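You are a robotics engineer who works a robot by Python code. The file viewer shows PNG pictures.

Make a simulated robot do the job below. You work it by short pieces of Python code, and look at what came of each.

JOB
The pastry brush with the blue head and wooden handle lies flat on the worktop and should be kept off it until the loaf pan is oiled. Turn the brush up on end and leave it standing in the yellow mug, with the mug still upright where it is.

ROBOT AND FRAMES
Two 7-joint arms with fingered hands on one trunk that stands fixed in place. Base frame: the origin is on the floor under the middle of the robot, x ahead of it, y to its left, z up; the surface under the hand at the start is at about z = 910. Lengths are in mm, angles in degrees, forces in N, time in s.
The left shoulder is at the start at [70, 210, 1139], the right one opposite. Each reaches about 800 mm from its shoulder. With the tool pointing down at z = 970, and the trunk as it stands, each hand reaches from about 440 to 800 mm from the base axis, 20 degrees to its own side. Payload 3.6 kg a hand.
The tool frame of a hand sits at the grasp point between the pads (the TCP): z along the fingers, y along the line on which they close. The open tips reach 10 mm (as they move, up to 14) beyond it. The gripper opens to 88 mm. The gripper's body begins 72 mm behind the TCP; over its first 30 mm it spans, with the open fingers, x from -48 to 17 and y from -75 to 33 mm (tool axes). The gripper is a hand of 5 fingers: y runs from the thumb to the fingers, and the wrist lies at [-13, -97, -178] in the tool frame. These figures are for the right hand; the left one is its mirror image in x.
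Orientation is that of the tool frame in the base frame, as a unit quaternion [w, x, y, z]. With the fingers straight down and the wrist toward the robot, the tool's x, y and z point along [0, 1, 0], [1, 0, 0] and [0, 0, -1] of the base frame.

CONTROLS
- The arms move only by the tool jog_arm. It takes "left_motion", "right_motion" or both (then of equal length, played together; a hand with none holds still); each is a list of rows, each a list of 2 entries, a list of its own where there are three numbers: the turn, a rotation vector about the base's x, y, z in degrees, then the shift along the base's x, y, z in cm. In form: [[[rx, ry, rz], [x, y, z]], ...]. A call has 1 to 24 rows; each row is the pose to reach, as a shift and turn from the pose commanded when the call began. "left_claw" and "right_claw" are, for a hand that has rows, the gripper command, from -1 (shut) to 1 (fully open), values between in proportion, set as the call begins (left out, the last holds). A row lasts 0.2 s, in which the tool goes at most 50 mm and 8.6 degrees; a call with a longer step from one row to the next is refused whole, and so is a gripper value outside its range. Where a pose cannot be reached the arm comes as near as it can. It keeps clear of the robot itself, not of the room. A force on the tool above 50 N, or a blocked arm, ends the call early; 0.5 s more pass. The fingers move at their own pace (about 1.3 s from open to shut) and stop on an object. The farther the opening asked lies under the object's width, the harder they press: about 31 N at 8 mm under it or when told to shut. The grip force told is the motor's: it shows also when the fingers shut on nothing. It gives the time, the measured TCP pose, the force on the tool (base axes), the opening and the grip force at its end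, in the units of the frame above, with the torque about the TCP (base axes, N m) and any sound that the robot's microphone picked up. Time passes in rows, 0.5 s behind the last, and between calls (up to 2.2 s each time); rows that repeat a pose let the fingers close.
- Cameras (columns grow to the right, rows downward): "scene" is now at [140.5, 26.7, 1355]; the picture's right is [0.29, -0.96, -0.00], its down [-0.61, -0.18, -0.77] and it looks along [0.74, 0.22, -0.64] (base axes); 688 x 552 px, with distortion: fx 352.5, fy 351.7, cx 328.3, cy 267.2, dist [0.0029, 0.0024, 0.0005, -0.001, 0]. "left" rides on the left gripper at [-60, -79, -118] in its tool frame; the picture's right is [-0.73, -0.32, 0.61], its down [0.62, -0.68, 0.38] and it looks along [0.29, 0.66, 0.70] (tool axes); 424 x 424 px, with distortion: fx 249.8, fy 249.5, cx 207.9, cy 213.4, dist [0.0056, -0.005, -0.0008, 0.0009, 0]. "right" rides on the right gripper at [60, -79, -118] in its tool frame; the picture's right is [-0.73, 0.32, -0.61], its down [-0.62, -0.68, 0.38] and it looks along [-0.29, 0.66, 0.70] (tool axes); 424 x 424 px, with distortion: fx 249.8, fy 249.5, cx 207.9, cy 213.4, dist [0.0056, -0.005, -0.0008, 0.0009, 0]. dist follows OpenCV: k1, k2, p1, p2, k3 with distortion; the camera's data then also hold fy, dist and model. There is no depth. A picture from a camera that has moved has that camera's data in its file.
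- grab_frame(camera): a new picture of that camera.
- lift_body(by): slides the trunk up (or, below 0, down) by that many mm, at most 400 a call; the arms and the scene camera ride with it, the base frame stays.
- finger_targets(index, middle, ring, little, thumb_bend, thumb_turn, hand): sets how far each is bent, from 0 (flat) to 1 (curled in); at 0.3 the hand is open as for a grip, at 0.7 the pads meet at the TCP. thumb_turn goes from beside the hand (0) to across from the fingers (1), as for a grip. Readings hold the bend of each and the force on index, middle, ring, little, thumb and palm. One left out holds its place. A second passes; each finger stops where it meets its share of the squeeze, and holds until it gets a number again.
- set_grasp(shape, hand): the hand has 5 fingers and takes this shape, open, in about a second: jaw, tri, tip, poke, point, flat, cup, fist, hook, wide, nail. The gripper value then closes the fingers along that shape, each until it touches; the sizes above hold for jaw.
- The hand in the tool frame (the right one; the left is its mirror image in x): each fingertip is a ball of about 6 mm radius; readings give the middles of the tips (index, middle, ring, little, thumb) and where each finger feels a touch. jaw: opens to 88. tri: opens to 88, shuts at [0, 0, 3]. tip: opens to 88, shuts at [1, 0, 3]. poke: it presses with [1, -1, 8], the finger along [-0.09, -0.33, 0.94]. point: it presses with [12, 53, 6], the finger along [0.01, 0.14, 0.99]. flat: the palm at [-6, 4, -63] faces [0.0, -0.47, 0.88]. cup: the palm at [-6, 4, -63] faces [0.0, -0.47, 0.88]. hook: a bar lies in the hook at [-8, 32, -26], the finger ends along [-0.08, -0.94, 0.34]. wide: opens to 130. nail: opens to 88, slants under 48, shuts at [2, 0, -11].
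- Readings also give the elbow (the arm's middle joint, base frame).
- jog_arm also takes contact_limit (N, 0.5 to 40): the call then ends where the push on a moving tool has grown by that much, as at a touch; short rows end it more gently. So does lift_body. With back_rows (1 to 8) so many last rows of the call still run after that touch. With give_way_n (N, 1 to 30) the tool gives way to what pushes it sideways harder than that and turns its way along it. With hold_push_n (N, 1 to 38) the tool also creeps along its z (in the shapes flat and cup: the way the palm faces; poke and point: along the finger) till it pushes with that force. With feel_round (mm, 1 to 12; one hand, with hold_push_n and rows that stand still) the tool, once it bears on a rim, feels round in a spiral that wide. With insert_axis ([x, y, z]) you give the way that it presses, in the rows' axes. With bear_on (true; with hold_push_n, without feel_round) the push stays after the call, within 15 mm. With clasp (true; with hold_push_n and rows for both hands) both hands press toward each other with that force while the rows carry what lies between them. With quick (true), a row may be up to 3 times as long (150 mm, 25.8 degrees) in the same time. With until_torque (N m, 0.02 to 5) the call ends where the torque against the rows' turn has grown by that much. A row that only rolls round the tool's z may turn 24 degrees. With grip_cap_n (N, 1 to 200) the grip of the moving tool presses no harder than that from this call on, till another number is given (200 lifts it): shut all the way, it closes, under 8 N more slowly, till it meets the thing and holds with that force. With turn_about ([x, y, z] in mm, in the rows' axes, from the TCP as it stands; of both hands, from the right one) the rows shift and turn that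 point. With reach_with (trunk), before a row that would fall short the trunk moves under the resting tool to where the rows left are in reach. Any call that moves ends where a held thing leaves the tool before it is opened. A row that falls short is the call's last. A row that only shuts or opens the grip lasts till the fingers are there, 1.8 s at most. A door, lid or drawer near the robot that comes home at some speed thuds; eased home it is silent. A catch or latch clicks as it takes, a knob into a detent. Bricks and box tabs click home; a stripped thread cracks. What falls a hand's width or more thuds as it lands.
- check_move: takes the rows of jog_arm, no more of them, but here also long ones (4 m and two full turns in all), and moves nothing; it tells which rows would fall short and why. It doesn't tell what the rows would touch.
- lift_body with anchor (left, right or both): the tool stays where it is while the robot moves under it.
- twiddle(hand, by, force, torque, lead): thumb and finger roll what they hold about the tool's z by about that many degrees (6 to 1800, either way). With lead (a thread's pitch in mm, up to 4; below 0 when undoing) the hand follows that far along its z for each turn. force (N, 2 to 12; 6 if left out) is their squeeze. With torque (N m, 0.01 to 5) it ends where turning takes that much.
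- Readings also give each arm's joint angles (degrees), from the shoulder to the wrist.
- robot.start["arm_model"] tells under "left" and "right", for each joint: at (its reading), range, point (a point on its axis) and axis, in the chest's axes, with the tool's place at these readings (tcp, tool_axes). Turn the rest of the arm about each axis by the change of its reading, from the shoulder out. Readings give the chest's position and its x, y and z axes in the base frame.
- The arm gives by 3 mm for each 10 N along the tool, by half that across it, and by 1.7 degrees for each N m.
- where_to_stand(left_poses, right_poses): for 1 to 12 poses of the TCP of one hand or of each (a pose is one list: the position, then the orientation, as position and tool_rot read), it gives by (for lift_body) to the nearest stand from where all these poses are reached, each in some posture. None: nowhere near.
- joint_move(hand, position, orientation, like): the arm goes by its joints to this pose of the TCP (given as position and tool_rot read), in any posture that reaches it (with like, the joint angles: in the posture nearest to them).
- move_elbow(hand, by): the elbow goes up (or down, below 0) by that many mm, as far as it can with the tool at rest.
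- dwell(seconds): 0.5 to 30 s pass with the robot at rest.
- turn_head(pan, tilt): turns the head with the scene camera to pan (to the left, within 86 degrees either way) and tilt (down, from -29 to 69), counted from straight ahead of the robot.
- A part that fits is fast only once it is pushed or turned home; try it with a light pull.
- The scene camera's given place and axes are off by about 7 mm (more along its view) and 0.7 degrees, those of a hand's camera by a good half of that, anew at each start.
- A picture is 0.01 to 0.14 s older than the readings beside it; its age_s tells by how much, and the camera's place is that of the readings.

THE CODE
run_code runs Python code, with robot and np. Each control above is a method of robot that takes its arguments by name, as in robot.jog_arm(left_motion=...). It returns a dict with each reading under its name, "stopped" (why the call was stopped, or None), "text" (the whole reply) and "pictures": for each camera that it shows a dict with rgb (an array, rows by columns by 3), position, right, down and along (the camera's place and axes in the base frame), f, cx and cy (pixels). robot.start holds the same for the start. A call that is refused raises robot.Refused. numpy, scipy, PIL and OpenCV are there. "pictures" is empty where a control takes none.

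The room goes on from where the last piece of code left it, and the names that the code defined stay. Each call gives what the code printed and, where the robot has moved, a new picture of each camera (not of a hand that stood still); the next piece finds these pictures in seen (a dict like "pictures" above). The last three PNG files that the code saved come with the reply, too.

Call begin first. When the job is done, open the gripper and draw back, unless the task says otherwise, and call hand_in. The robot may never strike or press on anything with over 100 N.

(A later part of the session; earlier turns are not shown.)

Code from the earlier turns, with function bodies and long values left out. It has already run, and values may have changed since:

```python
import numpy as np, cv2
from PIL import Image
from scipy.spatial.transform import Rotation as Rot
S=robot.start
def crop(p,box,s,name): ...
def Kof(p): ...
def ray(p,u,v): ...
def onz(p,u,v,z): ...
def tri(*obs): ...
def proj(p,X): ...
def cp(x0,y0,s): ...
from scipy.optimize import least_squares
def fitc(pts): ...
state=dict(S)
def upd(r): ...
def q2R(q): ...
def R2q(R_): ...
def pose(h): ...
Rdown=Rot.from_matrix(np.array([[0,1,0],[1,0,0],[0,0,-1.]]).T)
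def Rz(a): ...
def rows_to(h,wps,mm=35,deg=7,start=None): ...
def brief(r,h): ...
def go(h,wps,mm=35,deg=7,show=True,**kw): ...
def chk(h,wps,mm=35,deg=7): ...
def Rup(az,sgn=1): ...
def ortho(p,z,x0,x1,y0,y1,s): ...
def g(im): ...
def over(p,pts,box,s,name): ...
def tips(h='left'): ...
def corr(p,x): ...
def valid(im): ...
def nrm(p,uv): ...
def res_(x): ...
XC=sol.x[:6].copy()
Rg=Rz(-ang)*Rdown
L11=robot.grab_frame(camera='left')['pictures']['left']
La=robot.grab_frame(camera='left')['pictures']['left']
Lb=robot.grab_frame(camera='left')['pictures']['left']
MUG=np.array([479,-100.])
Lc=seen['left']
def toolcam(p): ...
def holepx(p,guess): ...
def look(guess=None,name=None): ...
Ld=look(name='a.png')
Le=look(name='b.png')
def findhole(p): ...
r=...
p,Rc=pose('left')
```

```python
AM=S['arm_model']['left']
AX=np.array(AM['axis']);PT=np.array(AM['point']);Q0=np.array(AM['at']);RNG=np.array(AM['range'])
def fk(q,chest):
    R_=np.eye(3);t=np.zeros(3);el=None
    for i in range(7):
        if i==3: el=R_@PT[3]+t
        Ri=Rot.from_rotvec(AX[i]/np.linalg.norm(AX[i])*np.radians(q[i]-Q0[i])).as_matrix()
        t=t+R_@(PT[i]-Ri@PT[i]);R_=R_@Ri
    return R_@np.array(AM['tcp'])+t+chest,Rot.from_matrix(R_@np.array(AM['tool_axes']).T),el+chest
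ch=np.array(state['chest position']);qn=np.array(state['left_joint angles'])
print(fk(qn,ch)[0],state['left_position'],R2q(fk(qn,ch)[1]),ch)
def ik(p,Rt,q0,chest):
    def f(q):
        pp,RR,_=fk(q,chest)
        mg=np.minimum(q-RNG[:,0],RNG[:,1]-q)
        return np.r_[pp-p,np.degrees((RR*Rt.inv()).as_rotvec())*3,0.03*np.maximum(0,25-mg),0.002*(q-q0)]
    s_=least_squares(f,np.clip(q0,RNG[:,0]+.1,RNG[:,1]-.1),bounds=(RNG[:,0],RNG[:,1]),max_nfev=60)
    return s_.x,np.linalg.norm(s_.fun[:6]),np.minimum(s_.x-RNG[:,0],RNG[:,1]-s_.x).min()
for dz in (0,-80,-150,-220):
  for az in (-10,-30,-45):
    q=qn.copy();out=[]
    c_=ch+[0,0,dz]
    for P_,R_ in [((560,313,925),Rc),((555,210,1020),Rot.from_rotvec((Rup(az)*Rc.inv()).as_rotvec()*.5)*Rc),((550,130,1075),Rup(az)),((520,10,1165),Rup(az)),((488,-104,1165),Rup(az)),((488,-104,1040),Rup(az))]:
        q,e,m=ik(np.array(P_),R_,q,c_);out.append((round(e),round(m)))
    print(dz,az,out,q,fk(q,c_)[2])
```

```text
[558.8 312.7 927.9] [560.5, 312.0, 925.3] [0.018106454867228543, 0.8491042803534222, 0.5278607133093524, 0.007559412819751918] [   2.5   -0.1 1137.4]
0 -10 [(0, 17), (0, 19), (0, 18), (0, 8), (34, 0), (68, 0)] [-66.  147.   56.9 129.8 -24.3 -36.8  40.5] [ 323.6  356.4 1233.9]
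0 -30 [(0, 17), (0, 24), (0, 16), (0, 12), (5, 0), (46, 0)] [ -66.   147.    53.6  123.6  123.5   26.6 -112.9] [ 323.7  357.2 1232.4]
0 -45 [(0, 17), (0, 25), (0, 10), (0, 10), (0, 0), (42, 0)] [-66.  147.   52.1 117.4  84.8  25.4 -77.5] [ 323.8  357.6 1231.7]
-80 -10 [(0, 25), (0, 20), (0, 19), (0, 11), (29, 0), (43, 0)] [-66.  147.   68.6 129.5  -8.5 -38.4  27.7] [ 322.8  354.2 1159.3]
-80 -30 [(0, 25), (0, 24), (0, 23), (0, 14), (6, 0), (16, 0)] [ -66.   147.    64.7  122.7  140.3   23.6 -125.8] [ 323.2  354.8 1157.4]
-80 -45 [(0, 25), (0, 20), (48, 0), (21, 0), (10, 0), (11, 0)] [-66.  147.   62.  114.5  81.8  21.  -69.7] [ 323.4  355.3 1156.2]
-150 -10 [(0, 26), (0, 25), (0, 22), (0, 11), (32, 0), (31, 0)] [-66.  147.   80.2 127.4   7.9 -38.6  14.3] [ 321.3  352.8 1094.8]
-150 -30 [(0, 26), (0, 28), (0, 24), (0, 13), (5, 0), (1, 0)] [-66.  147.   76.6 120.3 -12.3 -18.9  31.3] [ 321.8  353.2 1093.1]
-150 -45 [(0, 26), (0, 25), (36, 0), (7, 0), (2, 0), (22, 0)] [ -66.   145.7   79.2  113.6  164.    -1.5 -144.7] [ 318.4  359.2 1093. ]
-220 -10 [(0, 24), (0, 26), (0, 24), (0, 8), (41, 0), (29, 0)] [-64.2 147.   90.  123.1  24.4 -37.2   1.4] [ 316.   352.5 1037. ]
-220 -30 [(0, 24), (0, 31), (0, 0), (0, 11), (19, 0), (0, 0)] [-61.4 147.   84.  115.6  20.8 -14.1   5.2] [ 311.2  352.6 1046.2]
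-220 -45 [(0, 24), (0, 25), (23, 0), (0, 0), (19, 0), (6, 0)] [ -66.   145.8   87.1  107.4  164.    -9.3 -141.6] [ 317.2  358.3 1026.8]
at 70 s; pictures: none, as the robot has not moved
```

```python
def ik2(p,Rt,q0,chest):
    def f(q):
        pp,RR,_=fk(q,chest)
        mg=np.minimum(q-RNG[:,0],RNG[:,1]-q)
        return np.r_[pp-p,np.degrees((RR*Rt.inv()).as_rotvec())*3,0.02*np.maximum(0,35-mg),0.01*(q-q0)]
    s_=least_squares(f,np.clip(q0,RNG[:,0]+.1,RNG[:,1]-.1),bounds=(RNG[:,0],RNG[:,1]),max_nfev=40)
    return s_.x,np.linalg.norm(s_.fun[:6]),np.minimum(s_.x-RNG[:,0],RNG[:,1]-s_.x).min()
def tilt(R_,a): return R_*Rot.from_euler('y',-a,degrees=True)
for az in (0,-20):
    q=np.array([110,55,-130,98,120,-35,-5.])
    wps=[((560,313,1050),Rg),((560,313,906),Rg),((560,290,960),Rg),((550,130,1075),Rup(az)),((520,10,1165),Rup(az)),((488,-104,1165),Rup(az)),((488,-104,1040),Rup(az)),((520,-110,1034),tilt(Rup(az),15)),((440,-80,1060),tilt(Rup(az),15))]
    pa,Ra=np.array(wps[0][0],float),wps[0][1]
    print('az',az)
    for pb,Rb in wps:
        pb=np.array(pb,float);worst=999
        for t in np.linspace(0.2,1,5):
            q,e,m=ik2(pa+(pb-pa)*t,Rot.from_rotvec((Rb*Ra.inv()).as_rotvec()*t)*Ra,q,ch);worst=min(worst,m)
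        print(pb,round(e,1),round(worst),q,fk(q,ch)[2]);pa,Ra=pb,Rb
print(tilt(Rup(0),15).as_matrix().round(2).tolist())
```

```text
az 0
[ 560.  313. 1050.] 0.0 25 [ 121.6   64.9 -115.4   95.   102.2  -55.6    1.6] [ 207.9  476.3 1208.2]
[560. 313. 906.] 0.0 29 [  99.9   66.4 -112.7   96.7   89.6  -39.2    4.7] [ 217.5  480.  1152.4]
[560. 290. 960.] 0.0 35 [ 105.9   65.3 -110.5   99.8   90.   -46.4    9.2] [ 220.   477.1 1170.2]
[ 550.  130. 1075.] 0.0 13 [ 89.   65.2 -99.6 129.8 -21.3 -29.1  16.2] [ 225.   476.1 1130.5]
[ 520.   10. 1165.] 0.0 10 [107.   42.5 -99.2 132.7   5.7 -51.8   8.4] [ 306.2  395.9 1205.5]
[ 488. -104. 1165.] 0.0 12 [ 119.4   15.7 -107.2  125.4    9.4  -66.5   24.5] [ 337.9  265.8 1279.5]
[ 488. -104. 1040.] 0.0 8 [  88.1   16.7 -105.6  123.5  -14.7  -71.7   13.1] [ 371.7  270.8 1120.6]
[ 520. -110. 1034.] 0.0 13 [ 83.3  18.4 -92.4 117.1   5.3 -61.4   3.9] [ 368.3  278.8 1102. ]
[ 440.  -80. 1060.] 0.0 8 [ 108.1   17.5 -108.8  135.7    9.9  -73.5   28.2] [ 358.8  275.9 1222.7]
az -20
[ 560.  313. 1050.] 0.0 25 [ 121.6   64.9 -115.4   95.   102.2  -55.6    1.6] [ 207.9  476.3 1208.2]
[560. 313. 906.] 0.0 29 [  99.9   66.4 -112.7   96.7   89.6  -39.2    4.7] [ 217.5  480.  1152.4]
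[560. 290. 960.] 0.0 35 [ 105.9   65.3 -110.5   99.8   90.   -46.4    9.2] [ 220.   477.1 1170.2]
[ 550.  130. 1075.] 0.0 20 [ 71.4  68.3 -78.  118.3   2.4   7.7 -10.9] [ 204.9  484.2 1099.2]
[ 520.   10. 1165.] 0.0 18 [ 96.9  52.2 -89.9 126.4  13.3 -17.4  -6.7] [ 279.7  434.2 1163.8]
[ 488. -104. 1165.] 0.0 17 [ 94.8  30.4 -86.9 124.7   9.4 -37.6  -3.5] [ 348.2  340.1 1163.2]
[ 488. -104. 1040.] 0.0 19 [ 72.4  30.4 -89.2 122.8 -15.2 -35.1  -2.3] [ 336.7  340.  1054.3]
[ 520. -110. 1034.] 0.0 22 [ 87.   27.8 -95.5 115.2   9.8 -30.2  -1.3] [ 354.5  327.1 1120.6]
[ 440.  -80. 1060.] 0.0 9 [ 89.6  34.6 -94.1 135.   11.2 -43.1   0.4] [ 339.3  359.8 1134.2]
[[0.26, 0.0, 0.97], [0.0, -1.0, 0.0], [0.97, 0.0, -0.26]]
at 70 s; pictures: none, as the robot has not moved
```

```python
p,Rc=pose('left')
r=go('left',[((p[0],p[1]-25,922),Rc)],mm=7,show=False)
r=go('left',[((p[0],p[1]-25,905.5),Rc)],mm=2,contact_limit=2)
pPut,RPut=pose('left')
r=upd(robot.jog_arm(left_motion=[[[0,0,0],[0,0,0.05]]]*6,left_claw=-0.22))
print(r['left_gripper_width'],r['left_finger forces'])
r=go('left',[((pPut[0],pPut[1],960),Rc)],mm=8,show=False)
Lf=look(name='a.png')
r=go('left',[((pPut[0]-10,pPut[1],1080),Rg)],mm=25)
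```

```text
stopped: None
   position [560.2, 285.4, 906.5]
   tool_rot [0.017, 0.849, 0.528, 0.005]
   force [0.0, 0.3, 0.5]
   torque [0.03, 0.01, -0.03]
   gripper_width 15.8
   grip_force 5.1
   finger forces [5.7, 0.0, 0.0, 0.1, 5.7, 0.1]
   joint angles [-54.7, 125.9, 30.1, 100.6, 98.8, -19.5, 11.5]
   elbow [240.6, 453.4, 1226.6]
33.5 [0.0, 0.0, 0.0, 0.0, 0.0, 0.0]
stopped: None
   position [551.0, 286.7, 1079.1]
   tool_rot [0.001, 0.849, 0.528, 0.002]
   force [-0.6, -0.1, 0.2]
   torque [0.01, -0.02, 0.02]
   gripper_width 33.5
   grip_force 0.1
   finger forces [0.0, 0.0, 0.1, 0.1, 0.0, 0.0]
   joint angles [-35.7, 123.8, 38.8, 98.7, 114.5, -46.9, 2.8]
   elbow [196.5, 456.3, 1274.4]
at 79 s; pictures: scene, left, a.png
```

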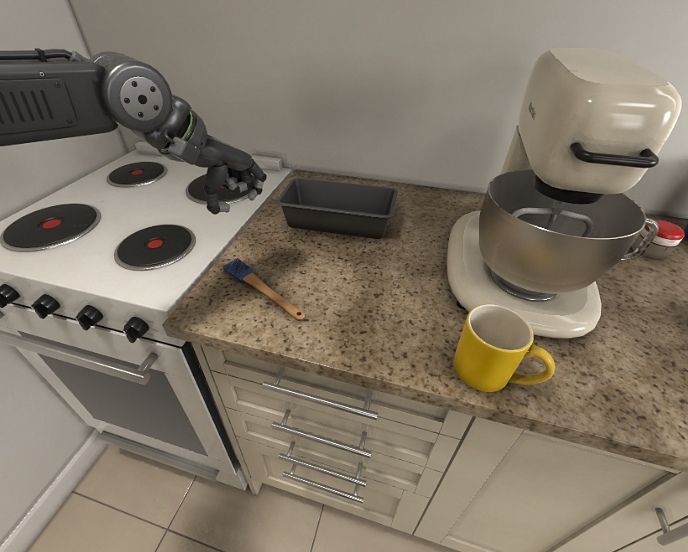

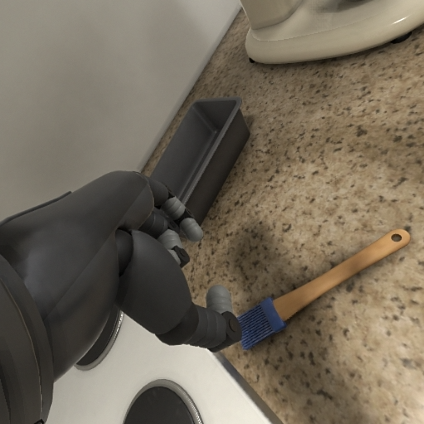

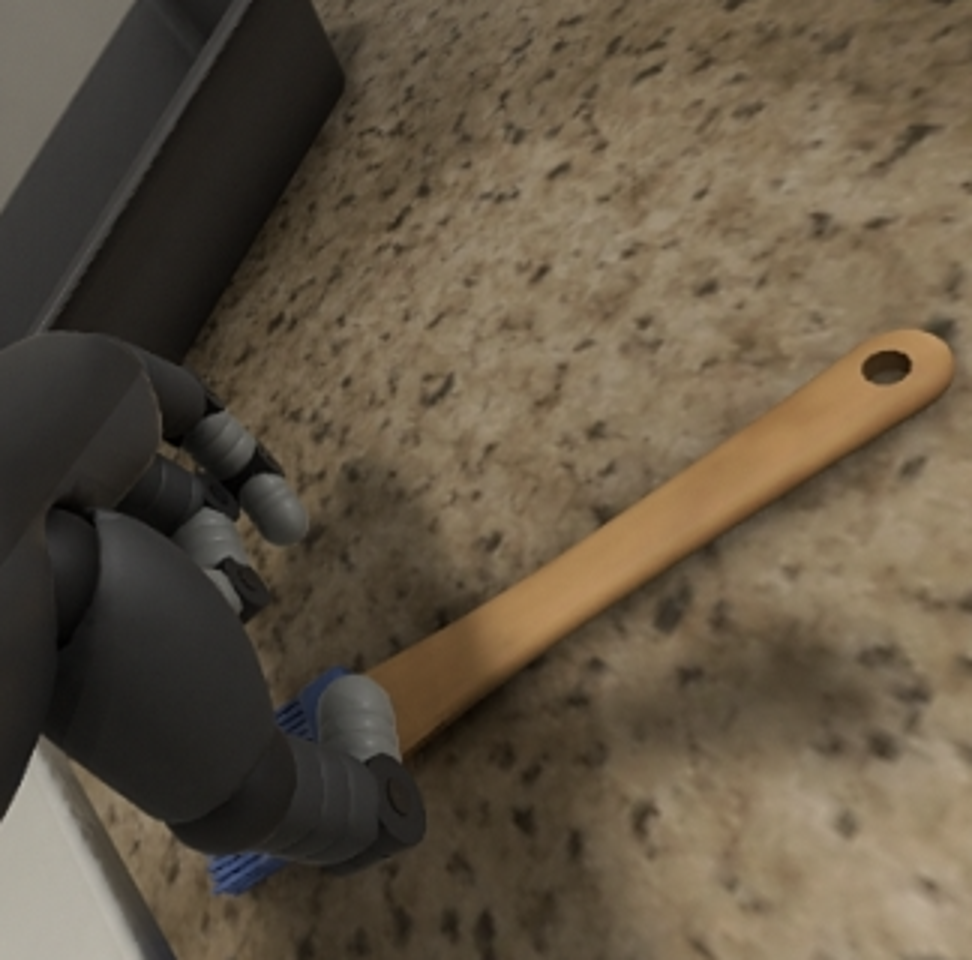

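```python
Lg=seen['left']
qa=np.array(state['left_joint angles']);ch=np.array(state['chest position'])
qb,e,m=ik2(np.array([540,290,1100.]),Rg,np.array([121.6,64.9,-115.4,95,102.2,-55.6,1.6]),ch)
print(qb,e,m)
for t in np.linspace(0,1,9):
    pp,RR,el=fk(qa+(qb-qa)*t,ch);print(round(t,2),pp,el)
```

```text
[ 129.8   63.7 -116.2   98.5  104.1  -60.8    6.6] 0.0021938255555695426 20.169828718820995
0.0 [ 548.2  285.7 1083. ] [ 196.4  454.3 1275.8]
0.12 [ 521.4  386.4 1105.3] [ 133.5  480.3 1270.5]
0.25 [ 490.1  447.7 1097.8] [  88.8  500.  1239.1]
0.38 [ 475.6  463.7 1070.9] [  71.9  512.3 1195.3]
0.5 [ 483.4  439.6 1045.1] [  83.8  516.9 1155.8]
0.62 [ 503.9  390.3 1035.4] [ 117.1  514.1 1135.2]
0.75 [ 523.6  335.9 1044.1] [ 157.8  504.9 1141.9]
0.88 [ 535.6  297.2 1066.4] [ 190.1  490.7 1176.1]
1.0 [ 540.  290. 1100.] [ 200.3  473.  1230.2]
at 79 s; pictures: none, as the robot has not moved
```

```python
r=go('left',[((545,270,1110),Rg)],mm=25,show=False)
try:
    r=upd(robot.joint_move(hand='left',position=[545,270,1110],orientation=R2q(Rg),like=[float(x) for x in qb]))
    brief(r,'left')
except robot.Refused as e: print('refused',e)
```

```text
stopped: None
   position [545.4, 269.9, 1111.1]
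   tool_rot [0.0, 0.849, 0.528, -0.001]
   force [0.5, -0.6, 0.1]
   torque [0.03, 0.01, 0.03]
   gripper_width 33.5
   grip_force 0.2
   finger forces [0.1, 0.0, 0.0, 0.0, 0.1, 0.1]
   joint angles [125.1, 61.8, -108.3, 98.3, 101.7, -64.1, 10.2]
   elbow [212.4, 468.2, 1229.5]
at 84 s; pictures: scene, left
```

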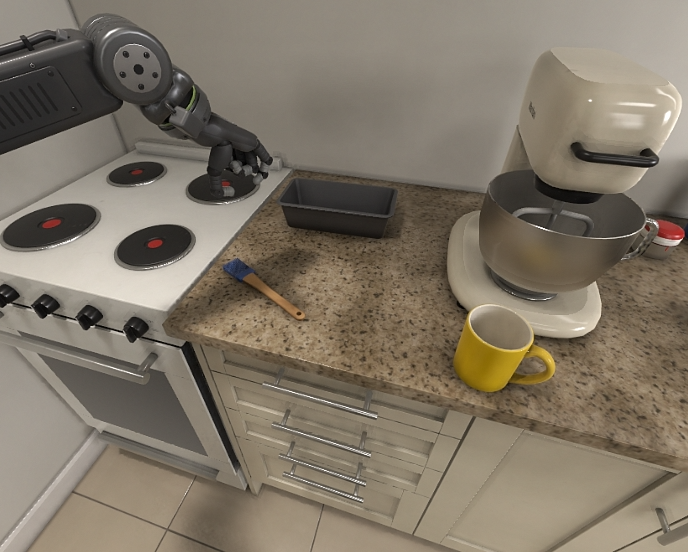

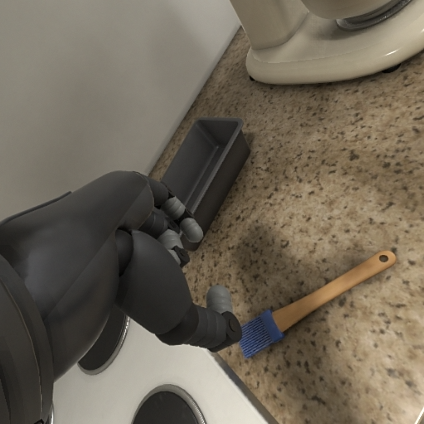

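```python
Lh=seen['left']
im=np.hstack([ortho(corr(q,XC),919,480,620,160,385,3) for q in (Lf,Lg)]); Image.fromarray(im).save('c.png')
for q in (Lf,Lg,Lh):
    hp=findhole(q)[0]
    if hp is not None: print(hp,onz(corr(q,XC),*hp,918.7))
for az in (0,-10,-20):
    print(az)
    chk('left',[((560,285,906),Rg),((560,280,960),Rg),((555,130,1075),Rup(az)),((520,10,1165),Rup(az)),((488,-102,1165),Rup(az)),((488,-102,1040),Rup(az)),((520,-108,1034),tilt(Rup(az),15)),((450,-85,1060),tilt(Rup(az),15))],mm=80,deg=20)
```

```text
[395.3 182.4] [508.8 182.2 918.7]
[396.1 237.8] [509.5 183.4 918.7]
[383.6 258.7] [508.2 184.2 918.7]
0
every row is in reach
left fingertips at the last pose, as now bent (base frame): [[440.0, -108.0, 1061.0], [413.0, -82.0, 1076.0], [411.0, -79.0, 1091.0], [407.0, -78.0, 1101.0], [439.0, -61.0, 1061.0]]
-10
every row is in reach
left fingertips at the last pose, as now bent (base frame): [[436.0, -106.0, 1061.0], [414.0, -75.0, 1076.0], [412.0, -72.0, 1091.0], [409.0, -71.0, 1101.0], [443.0, -59.0, 1061.0]]
-20
every row is in reach
left fingertips at the last pose, as now bent (base frame): [[432.0, -103.0, 1061.0], [416.0, -69.0, 1076.0], [415.0, -66.0, 1091.0], [412.0, -64.0, 1101.0], [448.0, -59.0, 1061.0]]
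at 84 s; pictures: scene, c.png
```

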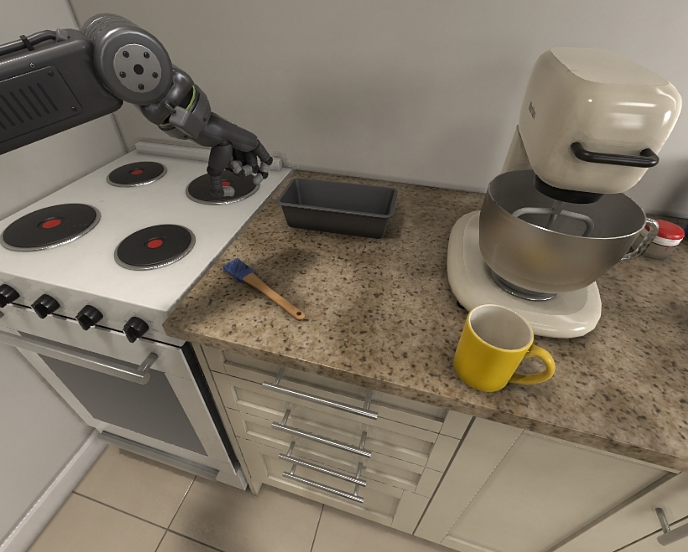

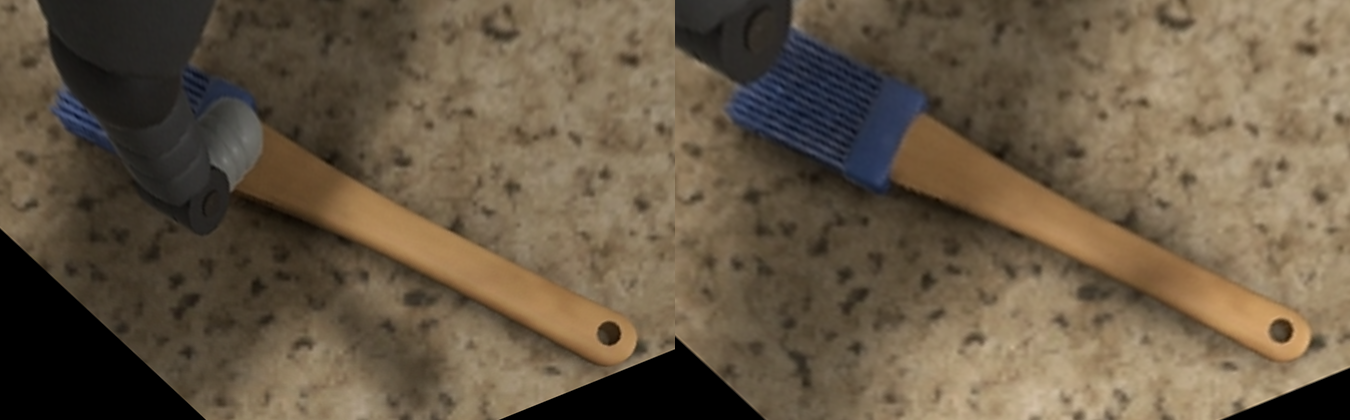

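```python
Rm=Rz(-25)*Rdown
r=go('left',[((470,40,1110),Rm)],mm=30)
r=upd(robot.dwell(seconds=0.5))
M1=look()
r=go('left',[((490,120,1080),Rz(-45)*Rdown)],mm=30)
r=upd(robot.dwell(seconds=0.5))
M2=look()
for M,n in ((M1,'a.png'),(M2,'b.png')):
    uv=proj(corr(M,XC),[479,-100,980])[0]; print(uv)
    crop(M,(224,100,424,340),4,n)
```

```text
stopped: None
   position [470.1, 38.7, 1110.0]
   tool_rot [-0.001, 0.843, 0.537, -0.001]
   force [-0.4, 0.6, 0.8]
   torque [-0.01, -0.01, 0.02]
   gripper_width 33.5
   grip_force 0.1
   finger forces [0.0, 0.1, 0.0, 0.1, 0.1, 0.0]
   joint angles [130.9, 35.1, -107.4, 115.5, 91.9, -61.0, 58.1]
   elbow [274.4, 361.5, 1304.9]
stopped: None
   position [490.3, 123.1, 1079.8]
   tool_rot [0.003, 0.923, 0.385, 0.002]
   force [-0.5, 0.5, -0.9]
   torque [0.01, -0.03, -0.01]
   gripper_width 33.5
   grip_force 0.1
   finger forces [0.0, 0.1, 0.0, 0.0, 0.1, 0.0]
   joint angles [121.9, 52.1, -106.5, 113.5, 100.8, -54.7, 17.1]
   elbow [253.4, 435.6, 1239.9]
[356.2 177.9]
[335.2  94.5]
at 89 s; pictures: scene, left, a.png, b.png
```

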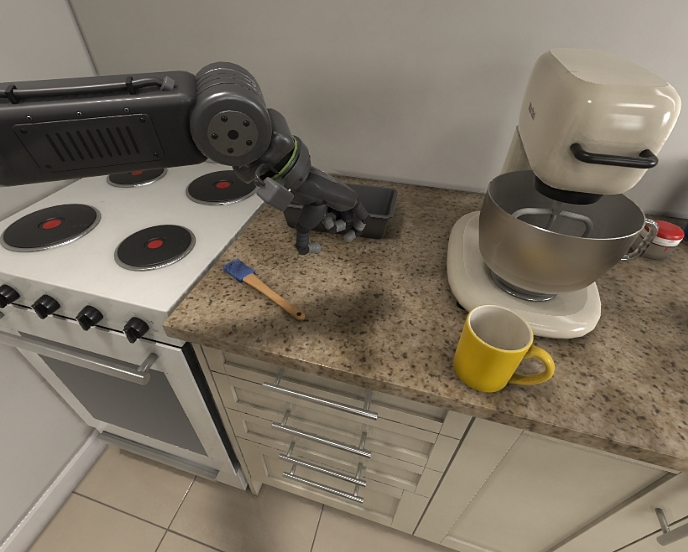

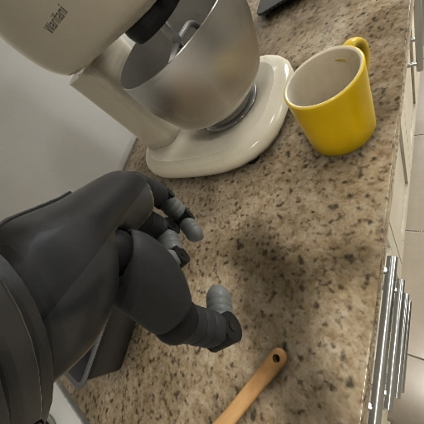

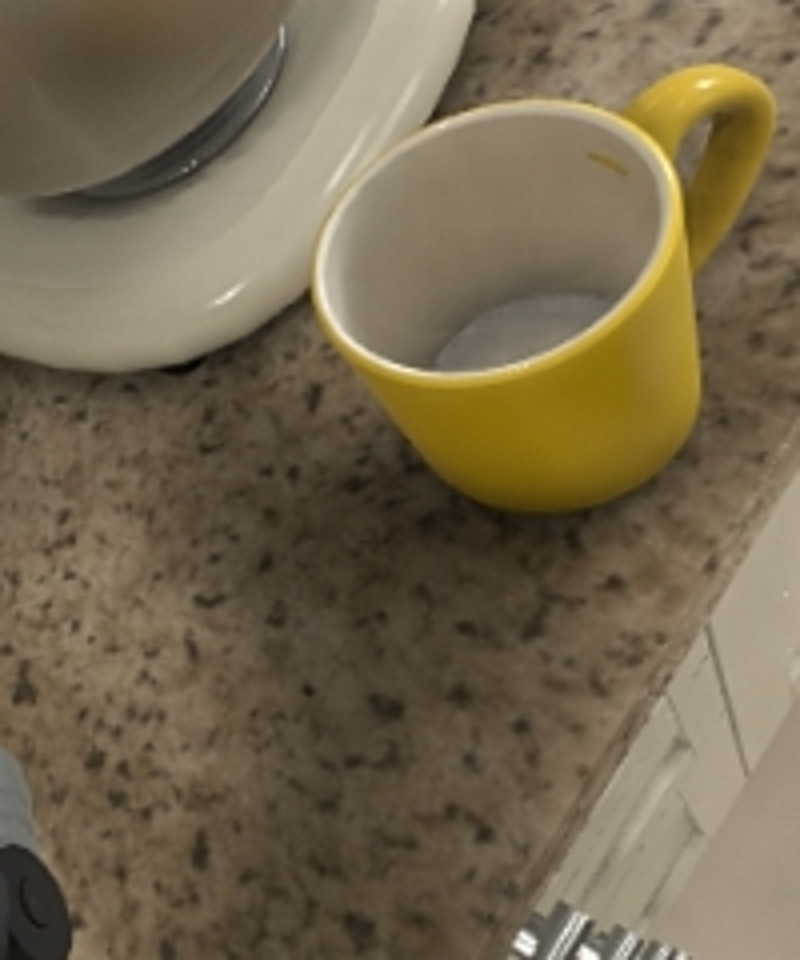

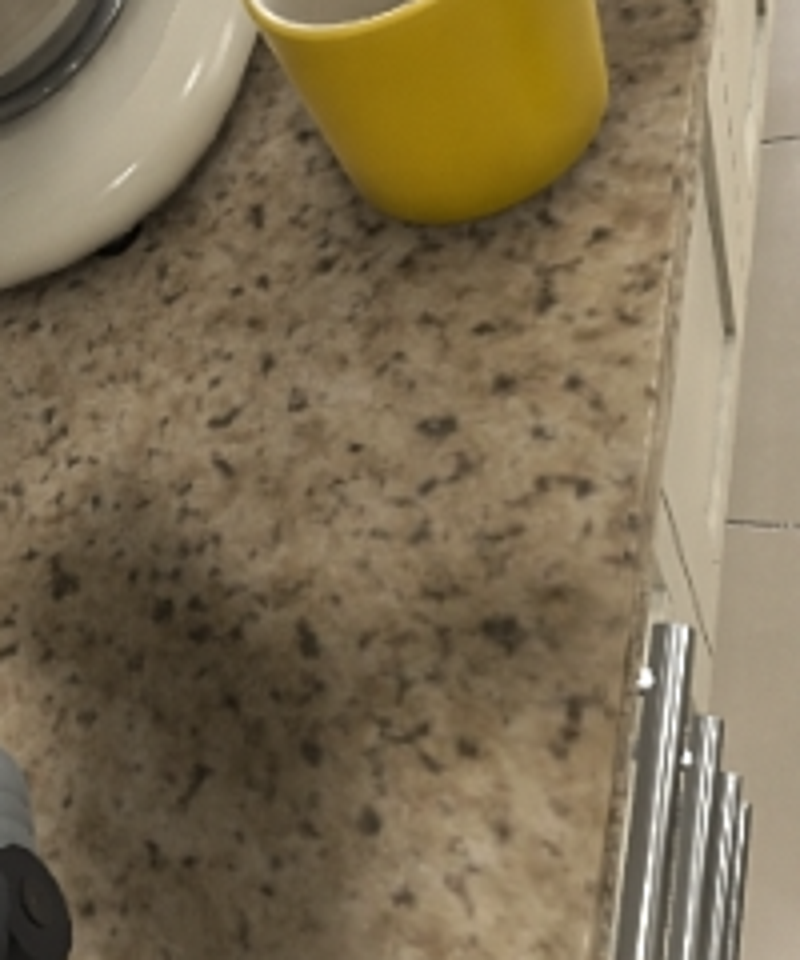

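```python
cm=cp(224,100,4)
rimM=[cm(*q) for q in [(530,98),(600,106),(655,140),(682,195),(672,250),(630,315),(560,360),(480,383),(410,383),(350,355),(314,300),(320,230),(370,165),(440,120)]]
M1c=corr(M1,XC);M2c=corr(M2,XC)
rimM2=[(320,53),(345,45),(361,50),(365,62),(355,80),(335,96),(312,107),(295,109),(286,101),(286,88),(298,69)]
for z in (1000,1005,1010,1015):
    print(z,fitc([onz(M1c,*q,z) for q in rimM])[:2],fitc([onz(M2c,*q,z) for q in rimM2])[:2])
flo=[cm(*q) for q in [(432,362),(455,332),(490,308),(540,294),(600,294)]]
for z in (912,916,920,925): print('floor',z,[onz(M1c,*q,z)[:2] for q in flo])
AZ=-10
r=go('left',[((555,130,1075),Rup(AZ))],mm=30,deg=6)
Rr1=robot.grab_frame(camera='scene')['pictures']['scene']; Image.fromarray(Rr1['rgb']).save('a.png')
r=go('left',[((520,10,1165),Rup(AZ)),((488,-102,1165),Rup(AZ))],mm=25,deg=6)
```

```text
1000 (array([ 491.6, -107. ]), np.float64(40.82492363756832)) (array([ 489.9, -109.2]), np.float64(39.57028180723369))
1005 (array([ 489.1, -104.4]), np.float64(39.95357901784947)) (array([ 487.5, -103.3]), np.float64(38.595526157226494))
1010 (array([ 486.6, -101.8]), np.float64(39.08223439813347)) (array([485. , -97.4]), np.float64(37.62077050722345))
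1015 (array([484.1, -99.3]), np.float64(38.210889778415805)) (array([482.6, -91.5]), np.float64(36.64601485722318))
floor 912 [array([ 526.6, -105. ]), array([ 525.3, -117.3]), array([ 519.4, -128.5]), array([ 507.8, -137.3]), array([ 492. , -141.8])]
floor 916 [array([ 524.7, -103.6]), array([ 523.4, -115.7]), array([ 517.6, -126.8]), array([ 506.1, -135.4]), array([ 490.5, -139.8])]
floor 920 [array([ 522.8, -102.1]), array([ 521.5, -114.1]), array([ 515.7, -125. ]), array([ 504.5, -133.5]), array([ 489. , -137.9])]
floor 925 [array([ 520.4, -100.3]), array([ 519.1, -112.1]), array([ 513.5, -122.8]), array([ 502.4, -131.2]), array([ 487.2, -135.5])]
stopped: None
   position [554.6, 128.4, 1073.8]
   tool_rot [0.058, 0.705, -0.062, 0.705]
   force [-0.6, 0.4, -0.2]
   torque [-0.02, -0.01, 0.0]
   gripper_width 33.5
   grip_force 0.1
   finger forces [0.1, 0.0, 0.1, 0.0, 0.0, 0.0]
   joint angles [77.4, 67.4, -85.3, 124.5, -23.6, -10.7, 15.6]
   elbow [212.2, 481.3, 1108.1]
stopped: None
   position [487.8, -102.2, 1165.0]
   tool_rot [0.061, 0.704, -0.059, 0.705]
   force [0.0, -1.2, 0.3]
   torque [0.04, -0.01, 0.01]
   gripper_width 33.5
   grip_force 0.0
   finger forces [0.0, 0.0, 0.1, 0.0, 0.0, 0.0]
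   joint angles [106.3, 25.1, -96.6, 127.0, 5.4, -54.0, 10.7]
   elbow [347.3, 316.1, 1216.4]
at 96 s; pictures: scene, left, a.png
```

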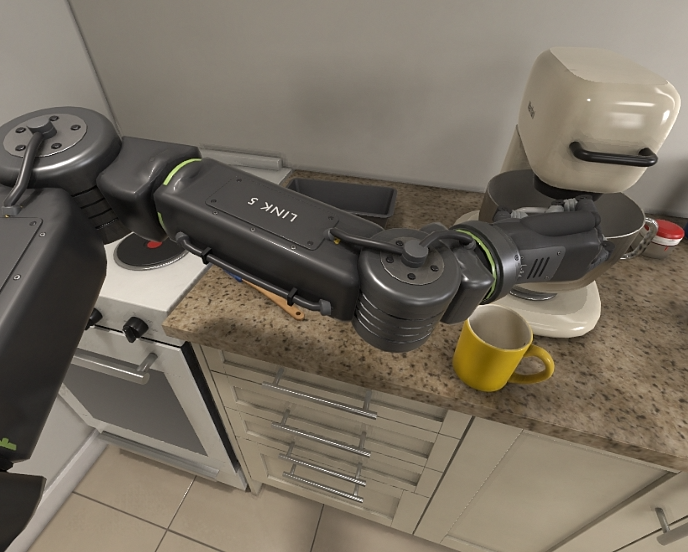

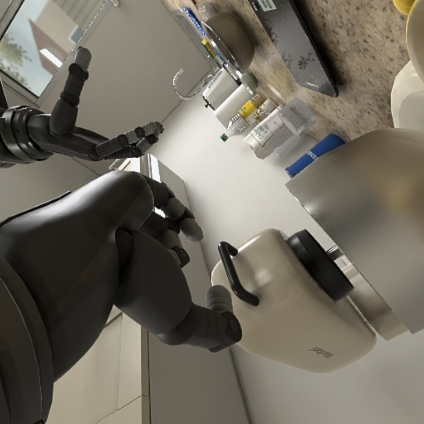

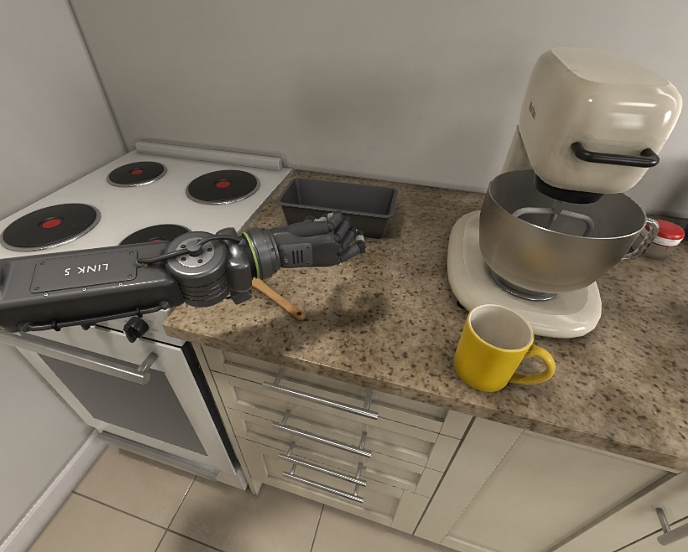

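```python
MUG=np.array([487.5,-103.5])
r=go('left',[((520,10,1165),Rup(AZ)),((555,130,1075),Rup(AZ))],mm=25,deg=6,show=False)
ang=26.4
u=np.array([np.sin(np.radians(ang)),np.cos(np.radians(ang)),0]); v=np.array([u[1],-u[0],0])
H=np.array([509.0,182.6,0]); G=H+116*u+0.5*v
Rg=Rot.from_rotvec(np.radians(-1.7)*u)*Rz(-ang)*Rdown
r=go('left',[((G[0],G[1]-5,1000),Rg)],mm=25,deg=6)
r=go('left',[((G[0],G[1],935),Rg)],mm=10,show=False)
r=upd(robot.dwell(seconds=0.6))
print(G,state['left_fingertips'],state['left_gripper_width'],state['left_position'])
Li=look()
over(corr(Li,XC),np.vstack([tips()[[0,4]],[G[0],G[1],919.5],[H[0],H[1],918.7]]),(130,100,424,370),4,'a.png')
Image.fromarray(ortho(corr(Li,XC),919,480,620,160,385,4)).save('c.png')
```

```text
stopped: None
   position [561.1, 281.8, 1001.6]
   tool_rot [0.015, 0.85, 0.527, 0.008]
   force [-0.6, 0.1, -0.8]
   torque [0.01, 0.0, 0.0]
   gripper_width 33.5
   grip_force 0.2
   finger forces [0.1, 0.0, 0.0, 0.0, 0.0, 0.1]
   joint angles [111.8, 65.5, -110.2, 101.2, 92.5, -49.5, 10.0]
   elbow [215.2, 475.0, 1181.1]
[561.  286.3   0. ] [[-0.9, 23.1, -9.8], [7.3, -3.5, -40.2], [20.4, -5.5, -45.7], [29.8, -6.6, -52.4], [-1.4, -24.6, -11.5]] 33.5 [560.4, 286.1, 936.1]
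at 106 s; pictures: scene, left, a.png, c.png
```

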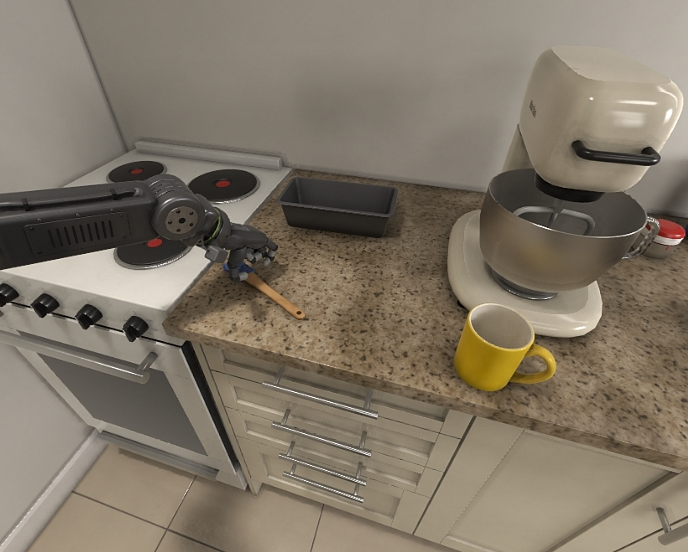

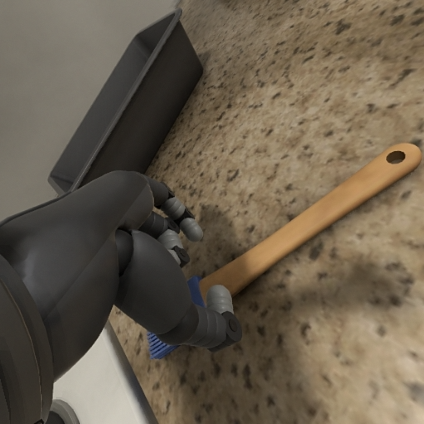

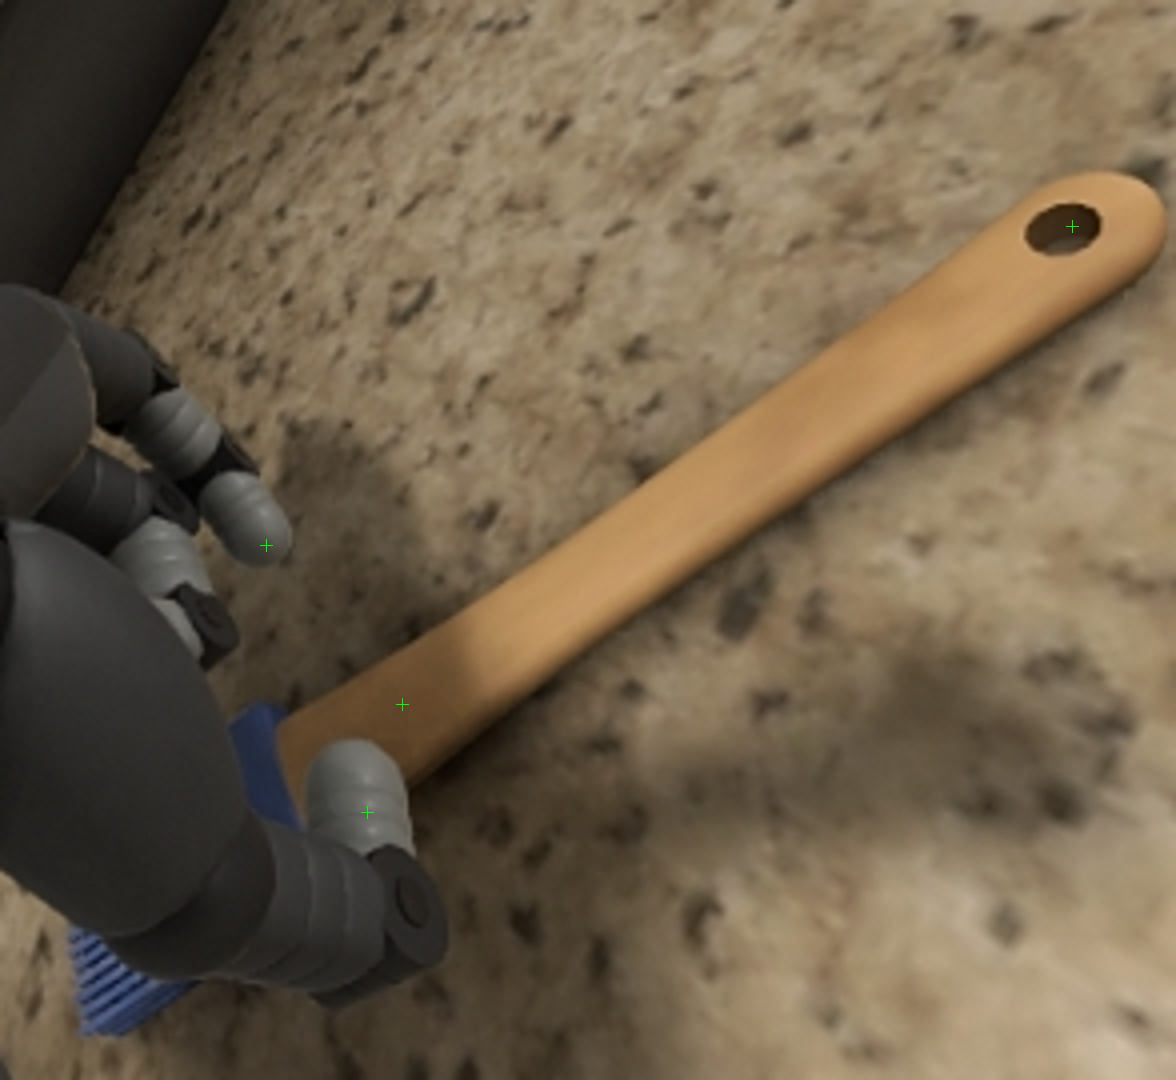

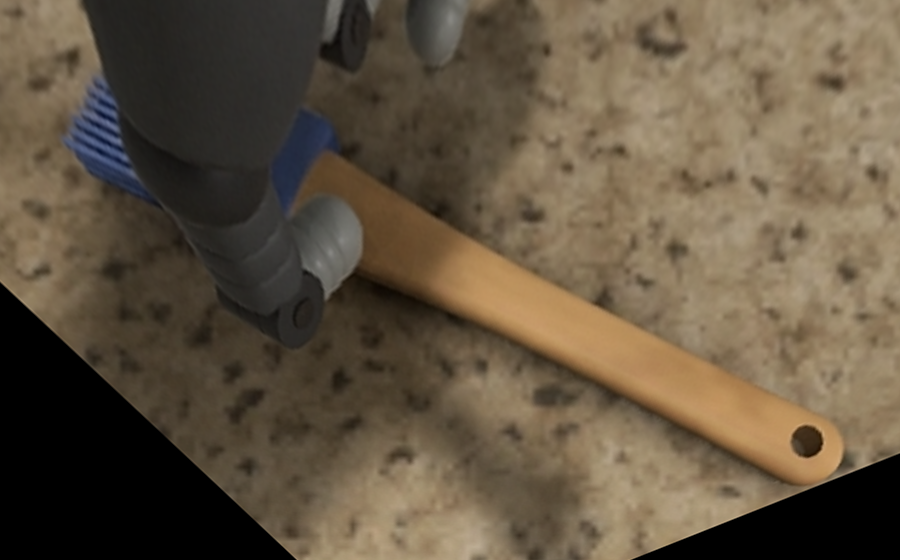

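```python
r=go('left',[((G[0],G[1],915),Rg)],mm=4,contact_limit=3,show=False)
r=go('left',[((G[0],G[1],908),Rg)],mm=2,contact_limit=3,show=False)
r=upd(robot.jog_arm(left_motion=[[[0,0,0],[0,0,0]]]*10,hold_push_n=3))
brief(r,'left'); print(r['left_fingertips'],r.get('left_touch'))
r=upd(robot.jog_arm(left_motion=[[[0,0,0],[0,0,0]]]*12,left_claw=-1,grip_cap_n=5,hold_push_n=3))
brief(r,'left'); print(r['left_fingertips'],r.get('left_touch'))
print(findhole(look(name='a.png')))
r=upd(robot.jog_arm(left_motion=[[[0,0,0],[0,0,z]] for z in (0.4,1.0,1.7,1.7,1.7)]))
print(r['stopped'],r['left_fingertips'],r.get('left_touch'))
for i in range(6):
    r=upd(robot.dwell(seconds=1)); print(r['time_s'],r['left_gripper_width'],r['left_finger forces'][0],r['left_grip_force'],findhole(look(name='b.png')))
```

```text
stopped: None
   position [559.3, 285.2, 906.5]
   tool_rot [0.014, 0.85, 0.526, 0.01]
   force [0.1, 1.1, 3.2]
   torque [0.03, 0.06, -0.02]
   gripper_width 34.3
   grip_force 0.0
   finger forces [0.5, 0.0, 0.0, 0.1, 3.0, 0.0]
   joint angles [102.0, 65.3, -115.1, 101.0, 83.6, -36.7, 13.0]
   elbow [223.1, 475.9, 1155.2]
[[-0.9, 23.1, -9.8], [7.3, -3.5, -40.2], [20.4, -5.5, -45.7], [29.8, -6.6, -52.4], [-1.3, -24.2, -11.8]] [[-3.5, 21.3, -3.9], None, None, None, [-0.9, -22.0, -5.4]]
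stopped: None
   position [560.4, 286.5, 905.4]
   tool_rot [0.014, 0.85, 0.526, 0.01]
   force [-2.4, 0.7, 3.3]
   torque [0.01, 0.03, 0.0]
   gripper_width 17.1
   grip_force 4.2
   finger forces [5.4, 0.0, 0.0, 0.0, 9.0, 0.1]
   joint angles [101.8, 65.2, -115.0, 100.8, 83.9, -36.8, 12.7]
   elbow [223.1, 476.4, 1157.1]
[[-3.3, 9.8, -10.0], [7.6, -3.1, -46.7], [20.5, -5.3, -52.7], [29.5, -5.5, -57.9], [-1.8, -20.2, -12.1]] [[-1.3, 5.9, -10.4], None, None, None, [-0.7, -17.0, -8.8]]
(array([390.2, 121.6]), 337.5, 5408)
None [[-3.3, 9.8, -10.0], [6.7, -2.8, -48.0], [20.9, -3.9, -52.6], [29.5, -5.5, -57.9], [-2.1, -19.7, -11.7]] [[-2.0, 6.4, -10.3], None, None, None, [-0.4, -15.3, -11.1]]
115.3 16.5 5.2 5.3 (array([391.6, 126.5]), 344.0, 5590)
116.3 17.4 5.0 5.2 (array([394.1, 130.5]), 325.5, 5609)
117.3 17.4 5.0 4.8 (array([394.2, 130.8]), 318.0, 5630)
118.3 17.4 5.0 4.9 (array([394.1, 130.9]), 316.5, 5608)
119.3 17.4 5.2 4.8 (array([394.2, 130.6]), 316.0, 5630)
120.3 17.4 5.2 5.7 (array([394.2, 130.7]), 315.5, 5490)
at 120 s; pictures: scene, left, a.png, b.png
```

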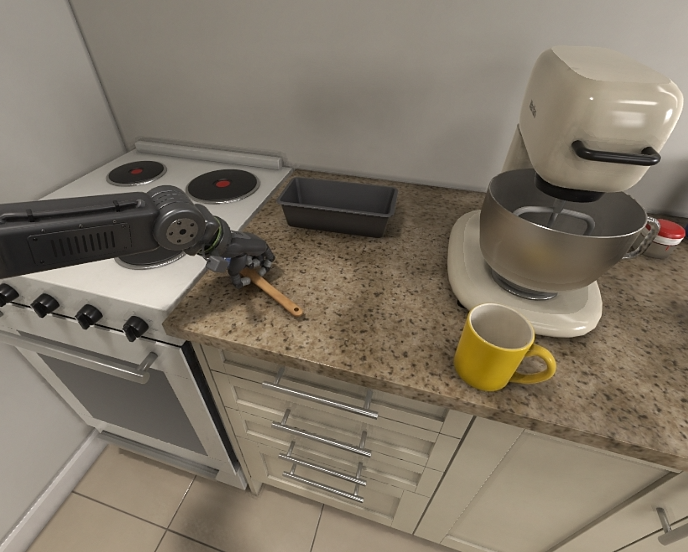

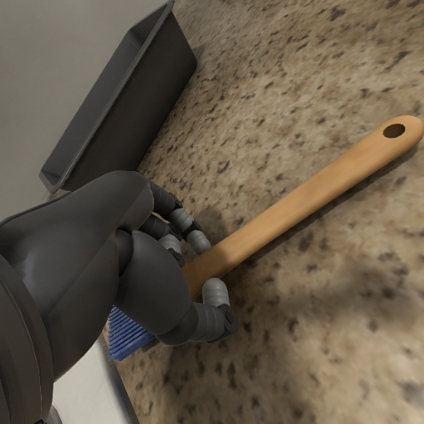

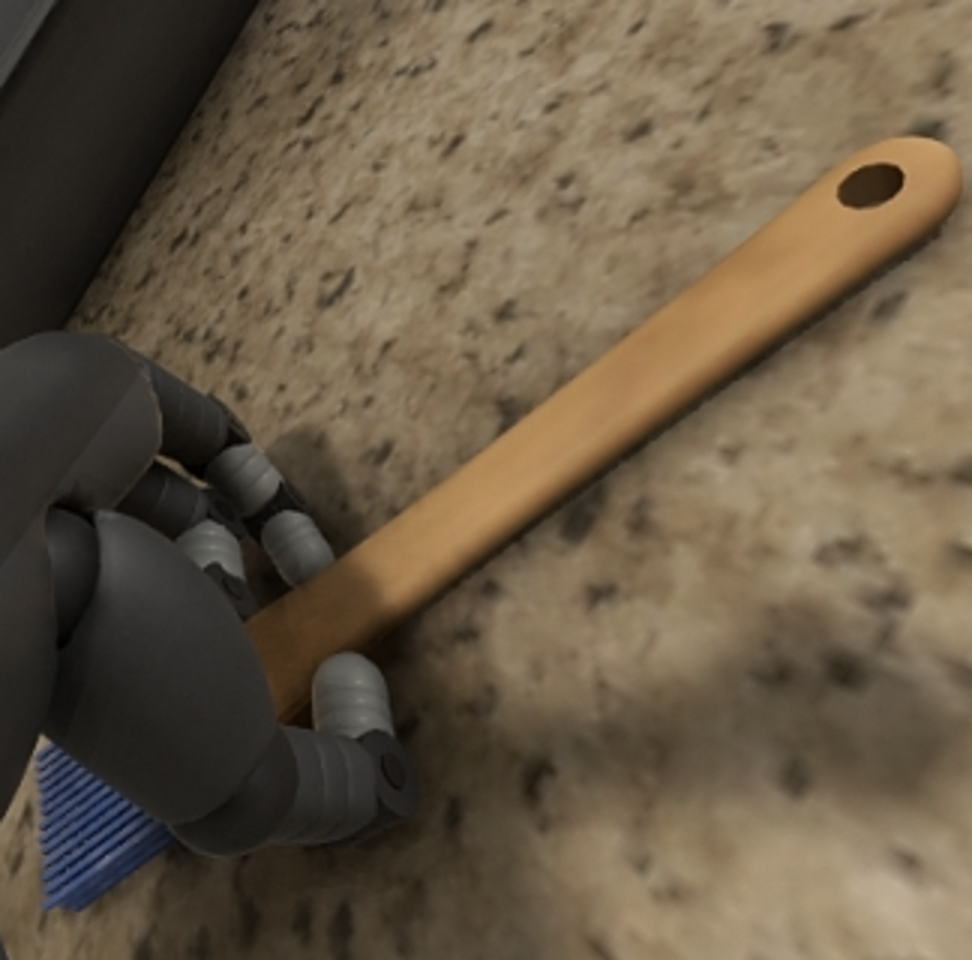

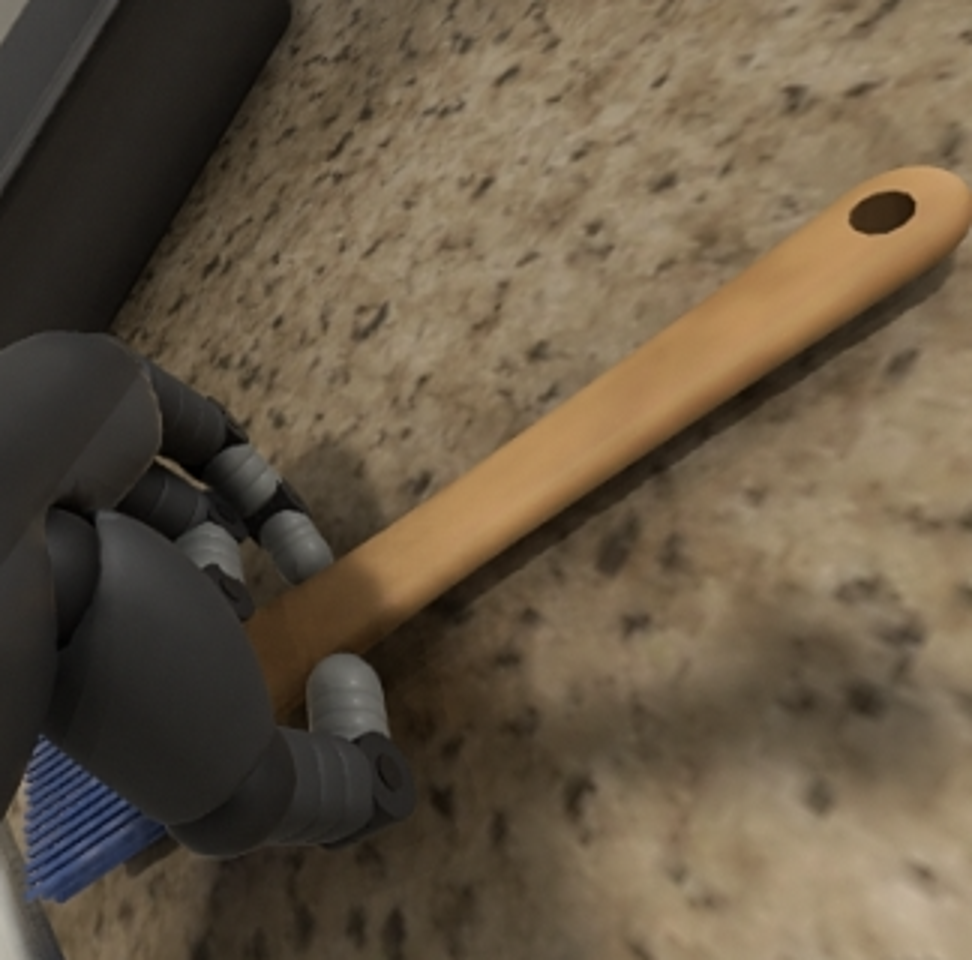

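```python
p0,R0=pose('left')
END=np.array([-126,-3,-9.])
rv=(Rup(AZ)*R0.inv()).as_rotvec(); print(np.degrees(np.linalg.norm(rv)))
def way(t):
    Rt=Rot.from_rotvec(rv*t)*R0
    xy=p0[:2]+(np.array([555,130])-p0[:2])*t
    z=max(938-Rt.apply(END)[2],p0[2]+30*min(1,t*6))
    return np.r_[xy,z],Rt
for t in np.linspace(0,1,7):
    P_,Rt=way(t); print(round(t,2),P_,'end',P_+Rt.apply(END),'cam',P_+Rt.apply([-60,-79,-118]),'head',P_+Rt.apply([80,0,-10]))
ok=True
for ts in (np.linspace(0,1/3,11)[1:],np.linspace(1/3,2/3,11)[1:],np.linspace(2/3,1,11)[1:]):
    r=go('left',[way(t) for t in ts],show=False)
    hp=findhole(look(name='a.png'))
    print(r['stopped'],r['left_position'],r['left_gripper_width'],r['left_finger forces'],hp)
    if r['stopped'] or hp[0] is None or np.linalg.norm(hp[0]-[390,127])>25: break
print(r['left_joint angles'],r['left_fingertips'],r.get('left_touch'))
```

```text
109.82219861993154
0.0 [558.4 286.5 929.8] end [499.7 174.9 938. ] cam [ 456.9  268.9 1044.5] head [593.4 358.4 940.3]
0.17 [557.8 260.4 959.9] end [483.5 160.6 938. ] cam [ 429.5  248.7 1044.5] head [599.1 323.5 988.5]
0.33 [557.3 234.3 990.7] end [477.2 152.  938. ] cam [ 411.6  236.2 1041. ] head [ 598.7  285.8 1036.8]
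0.5 [ 556.7  208.2 1019. ] end [481.3 147.3 938. ] cam [ 404.9  230.2 1034.4] head [ 592.3  246.4 1080.5]
0.67 [ 556.1  182.2 1042.2] end [495.4 144.4 938. ] cam [ 410.1  228.5 1025.5] head [ 580.4  206.7 1115. ]
0.83 [ 555.6  156.1 1057.7] end [518.  140.9 938. ] cam [ 426.5  228.8 1015. ] head [ 564.1  168.1 1136.9]
1.0 [ 555.  130. 1064.] end [546.7 134.5 938. ] cam [ 452.5  228.3 1004. ] head [ 545.2  131.7 1144. ]
None [558.1, 233.3, 991.8] 16.9 [5.3, 0.0, 0.1, 0.0, 5.3, 0.0] (None, None, 4223)
[107.3, 69.5, -112.0, 119.8, 49.6, -33.5, 18.6] [[-2.5, 11.1, -9.0], [6.7, -2.8, -48.0], [20.8, -3.9, -53.7], [30.6, -4.8, -59.4], [-2.0, -18.2, -12.3]] [[-1.9, 6.8, -9.5], None, None, None, [-1.0, -14.2, -11.7]]
at 123 s; pictures: scene, left, a.png
```

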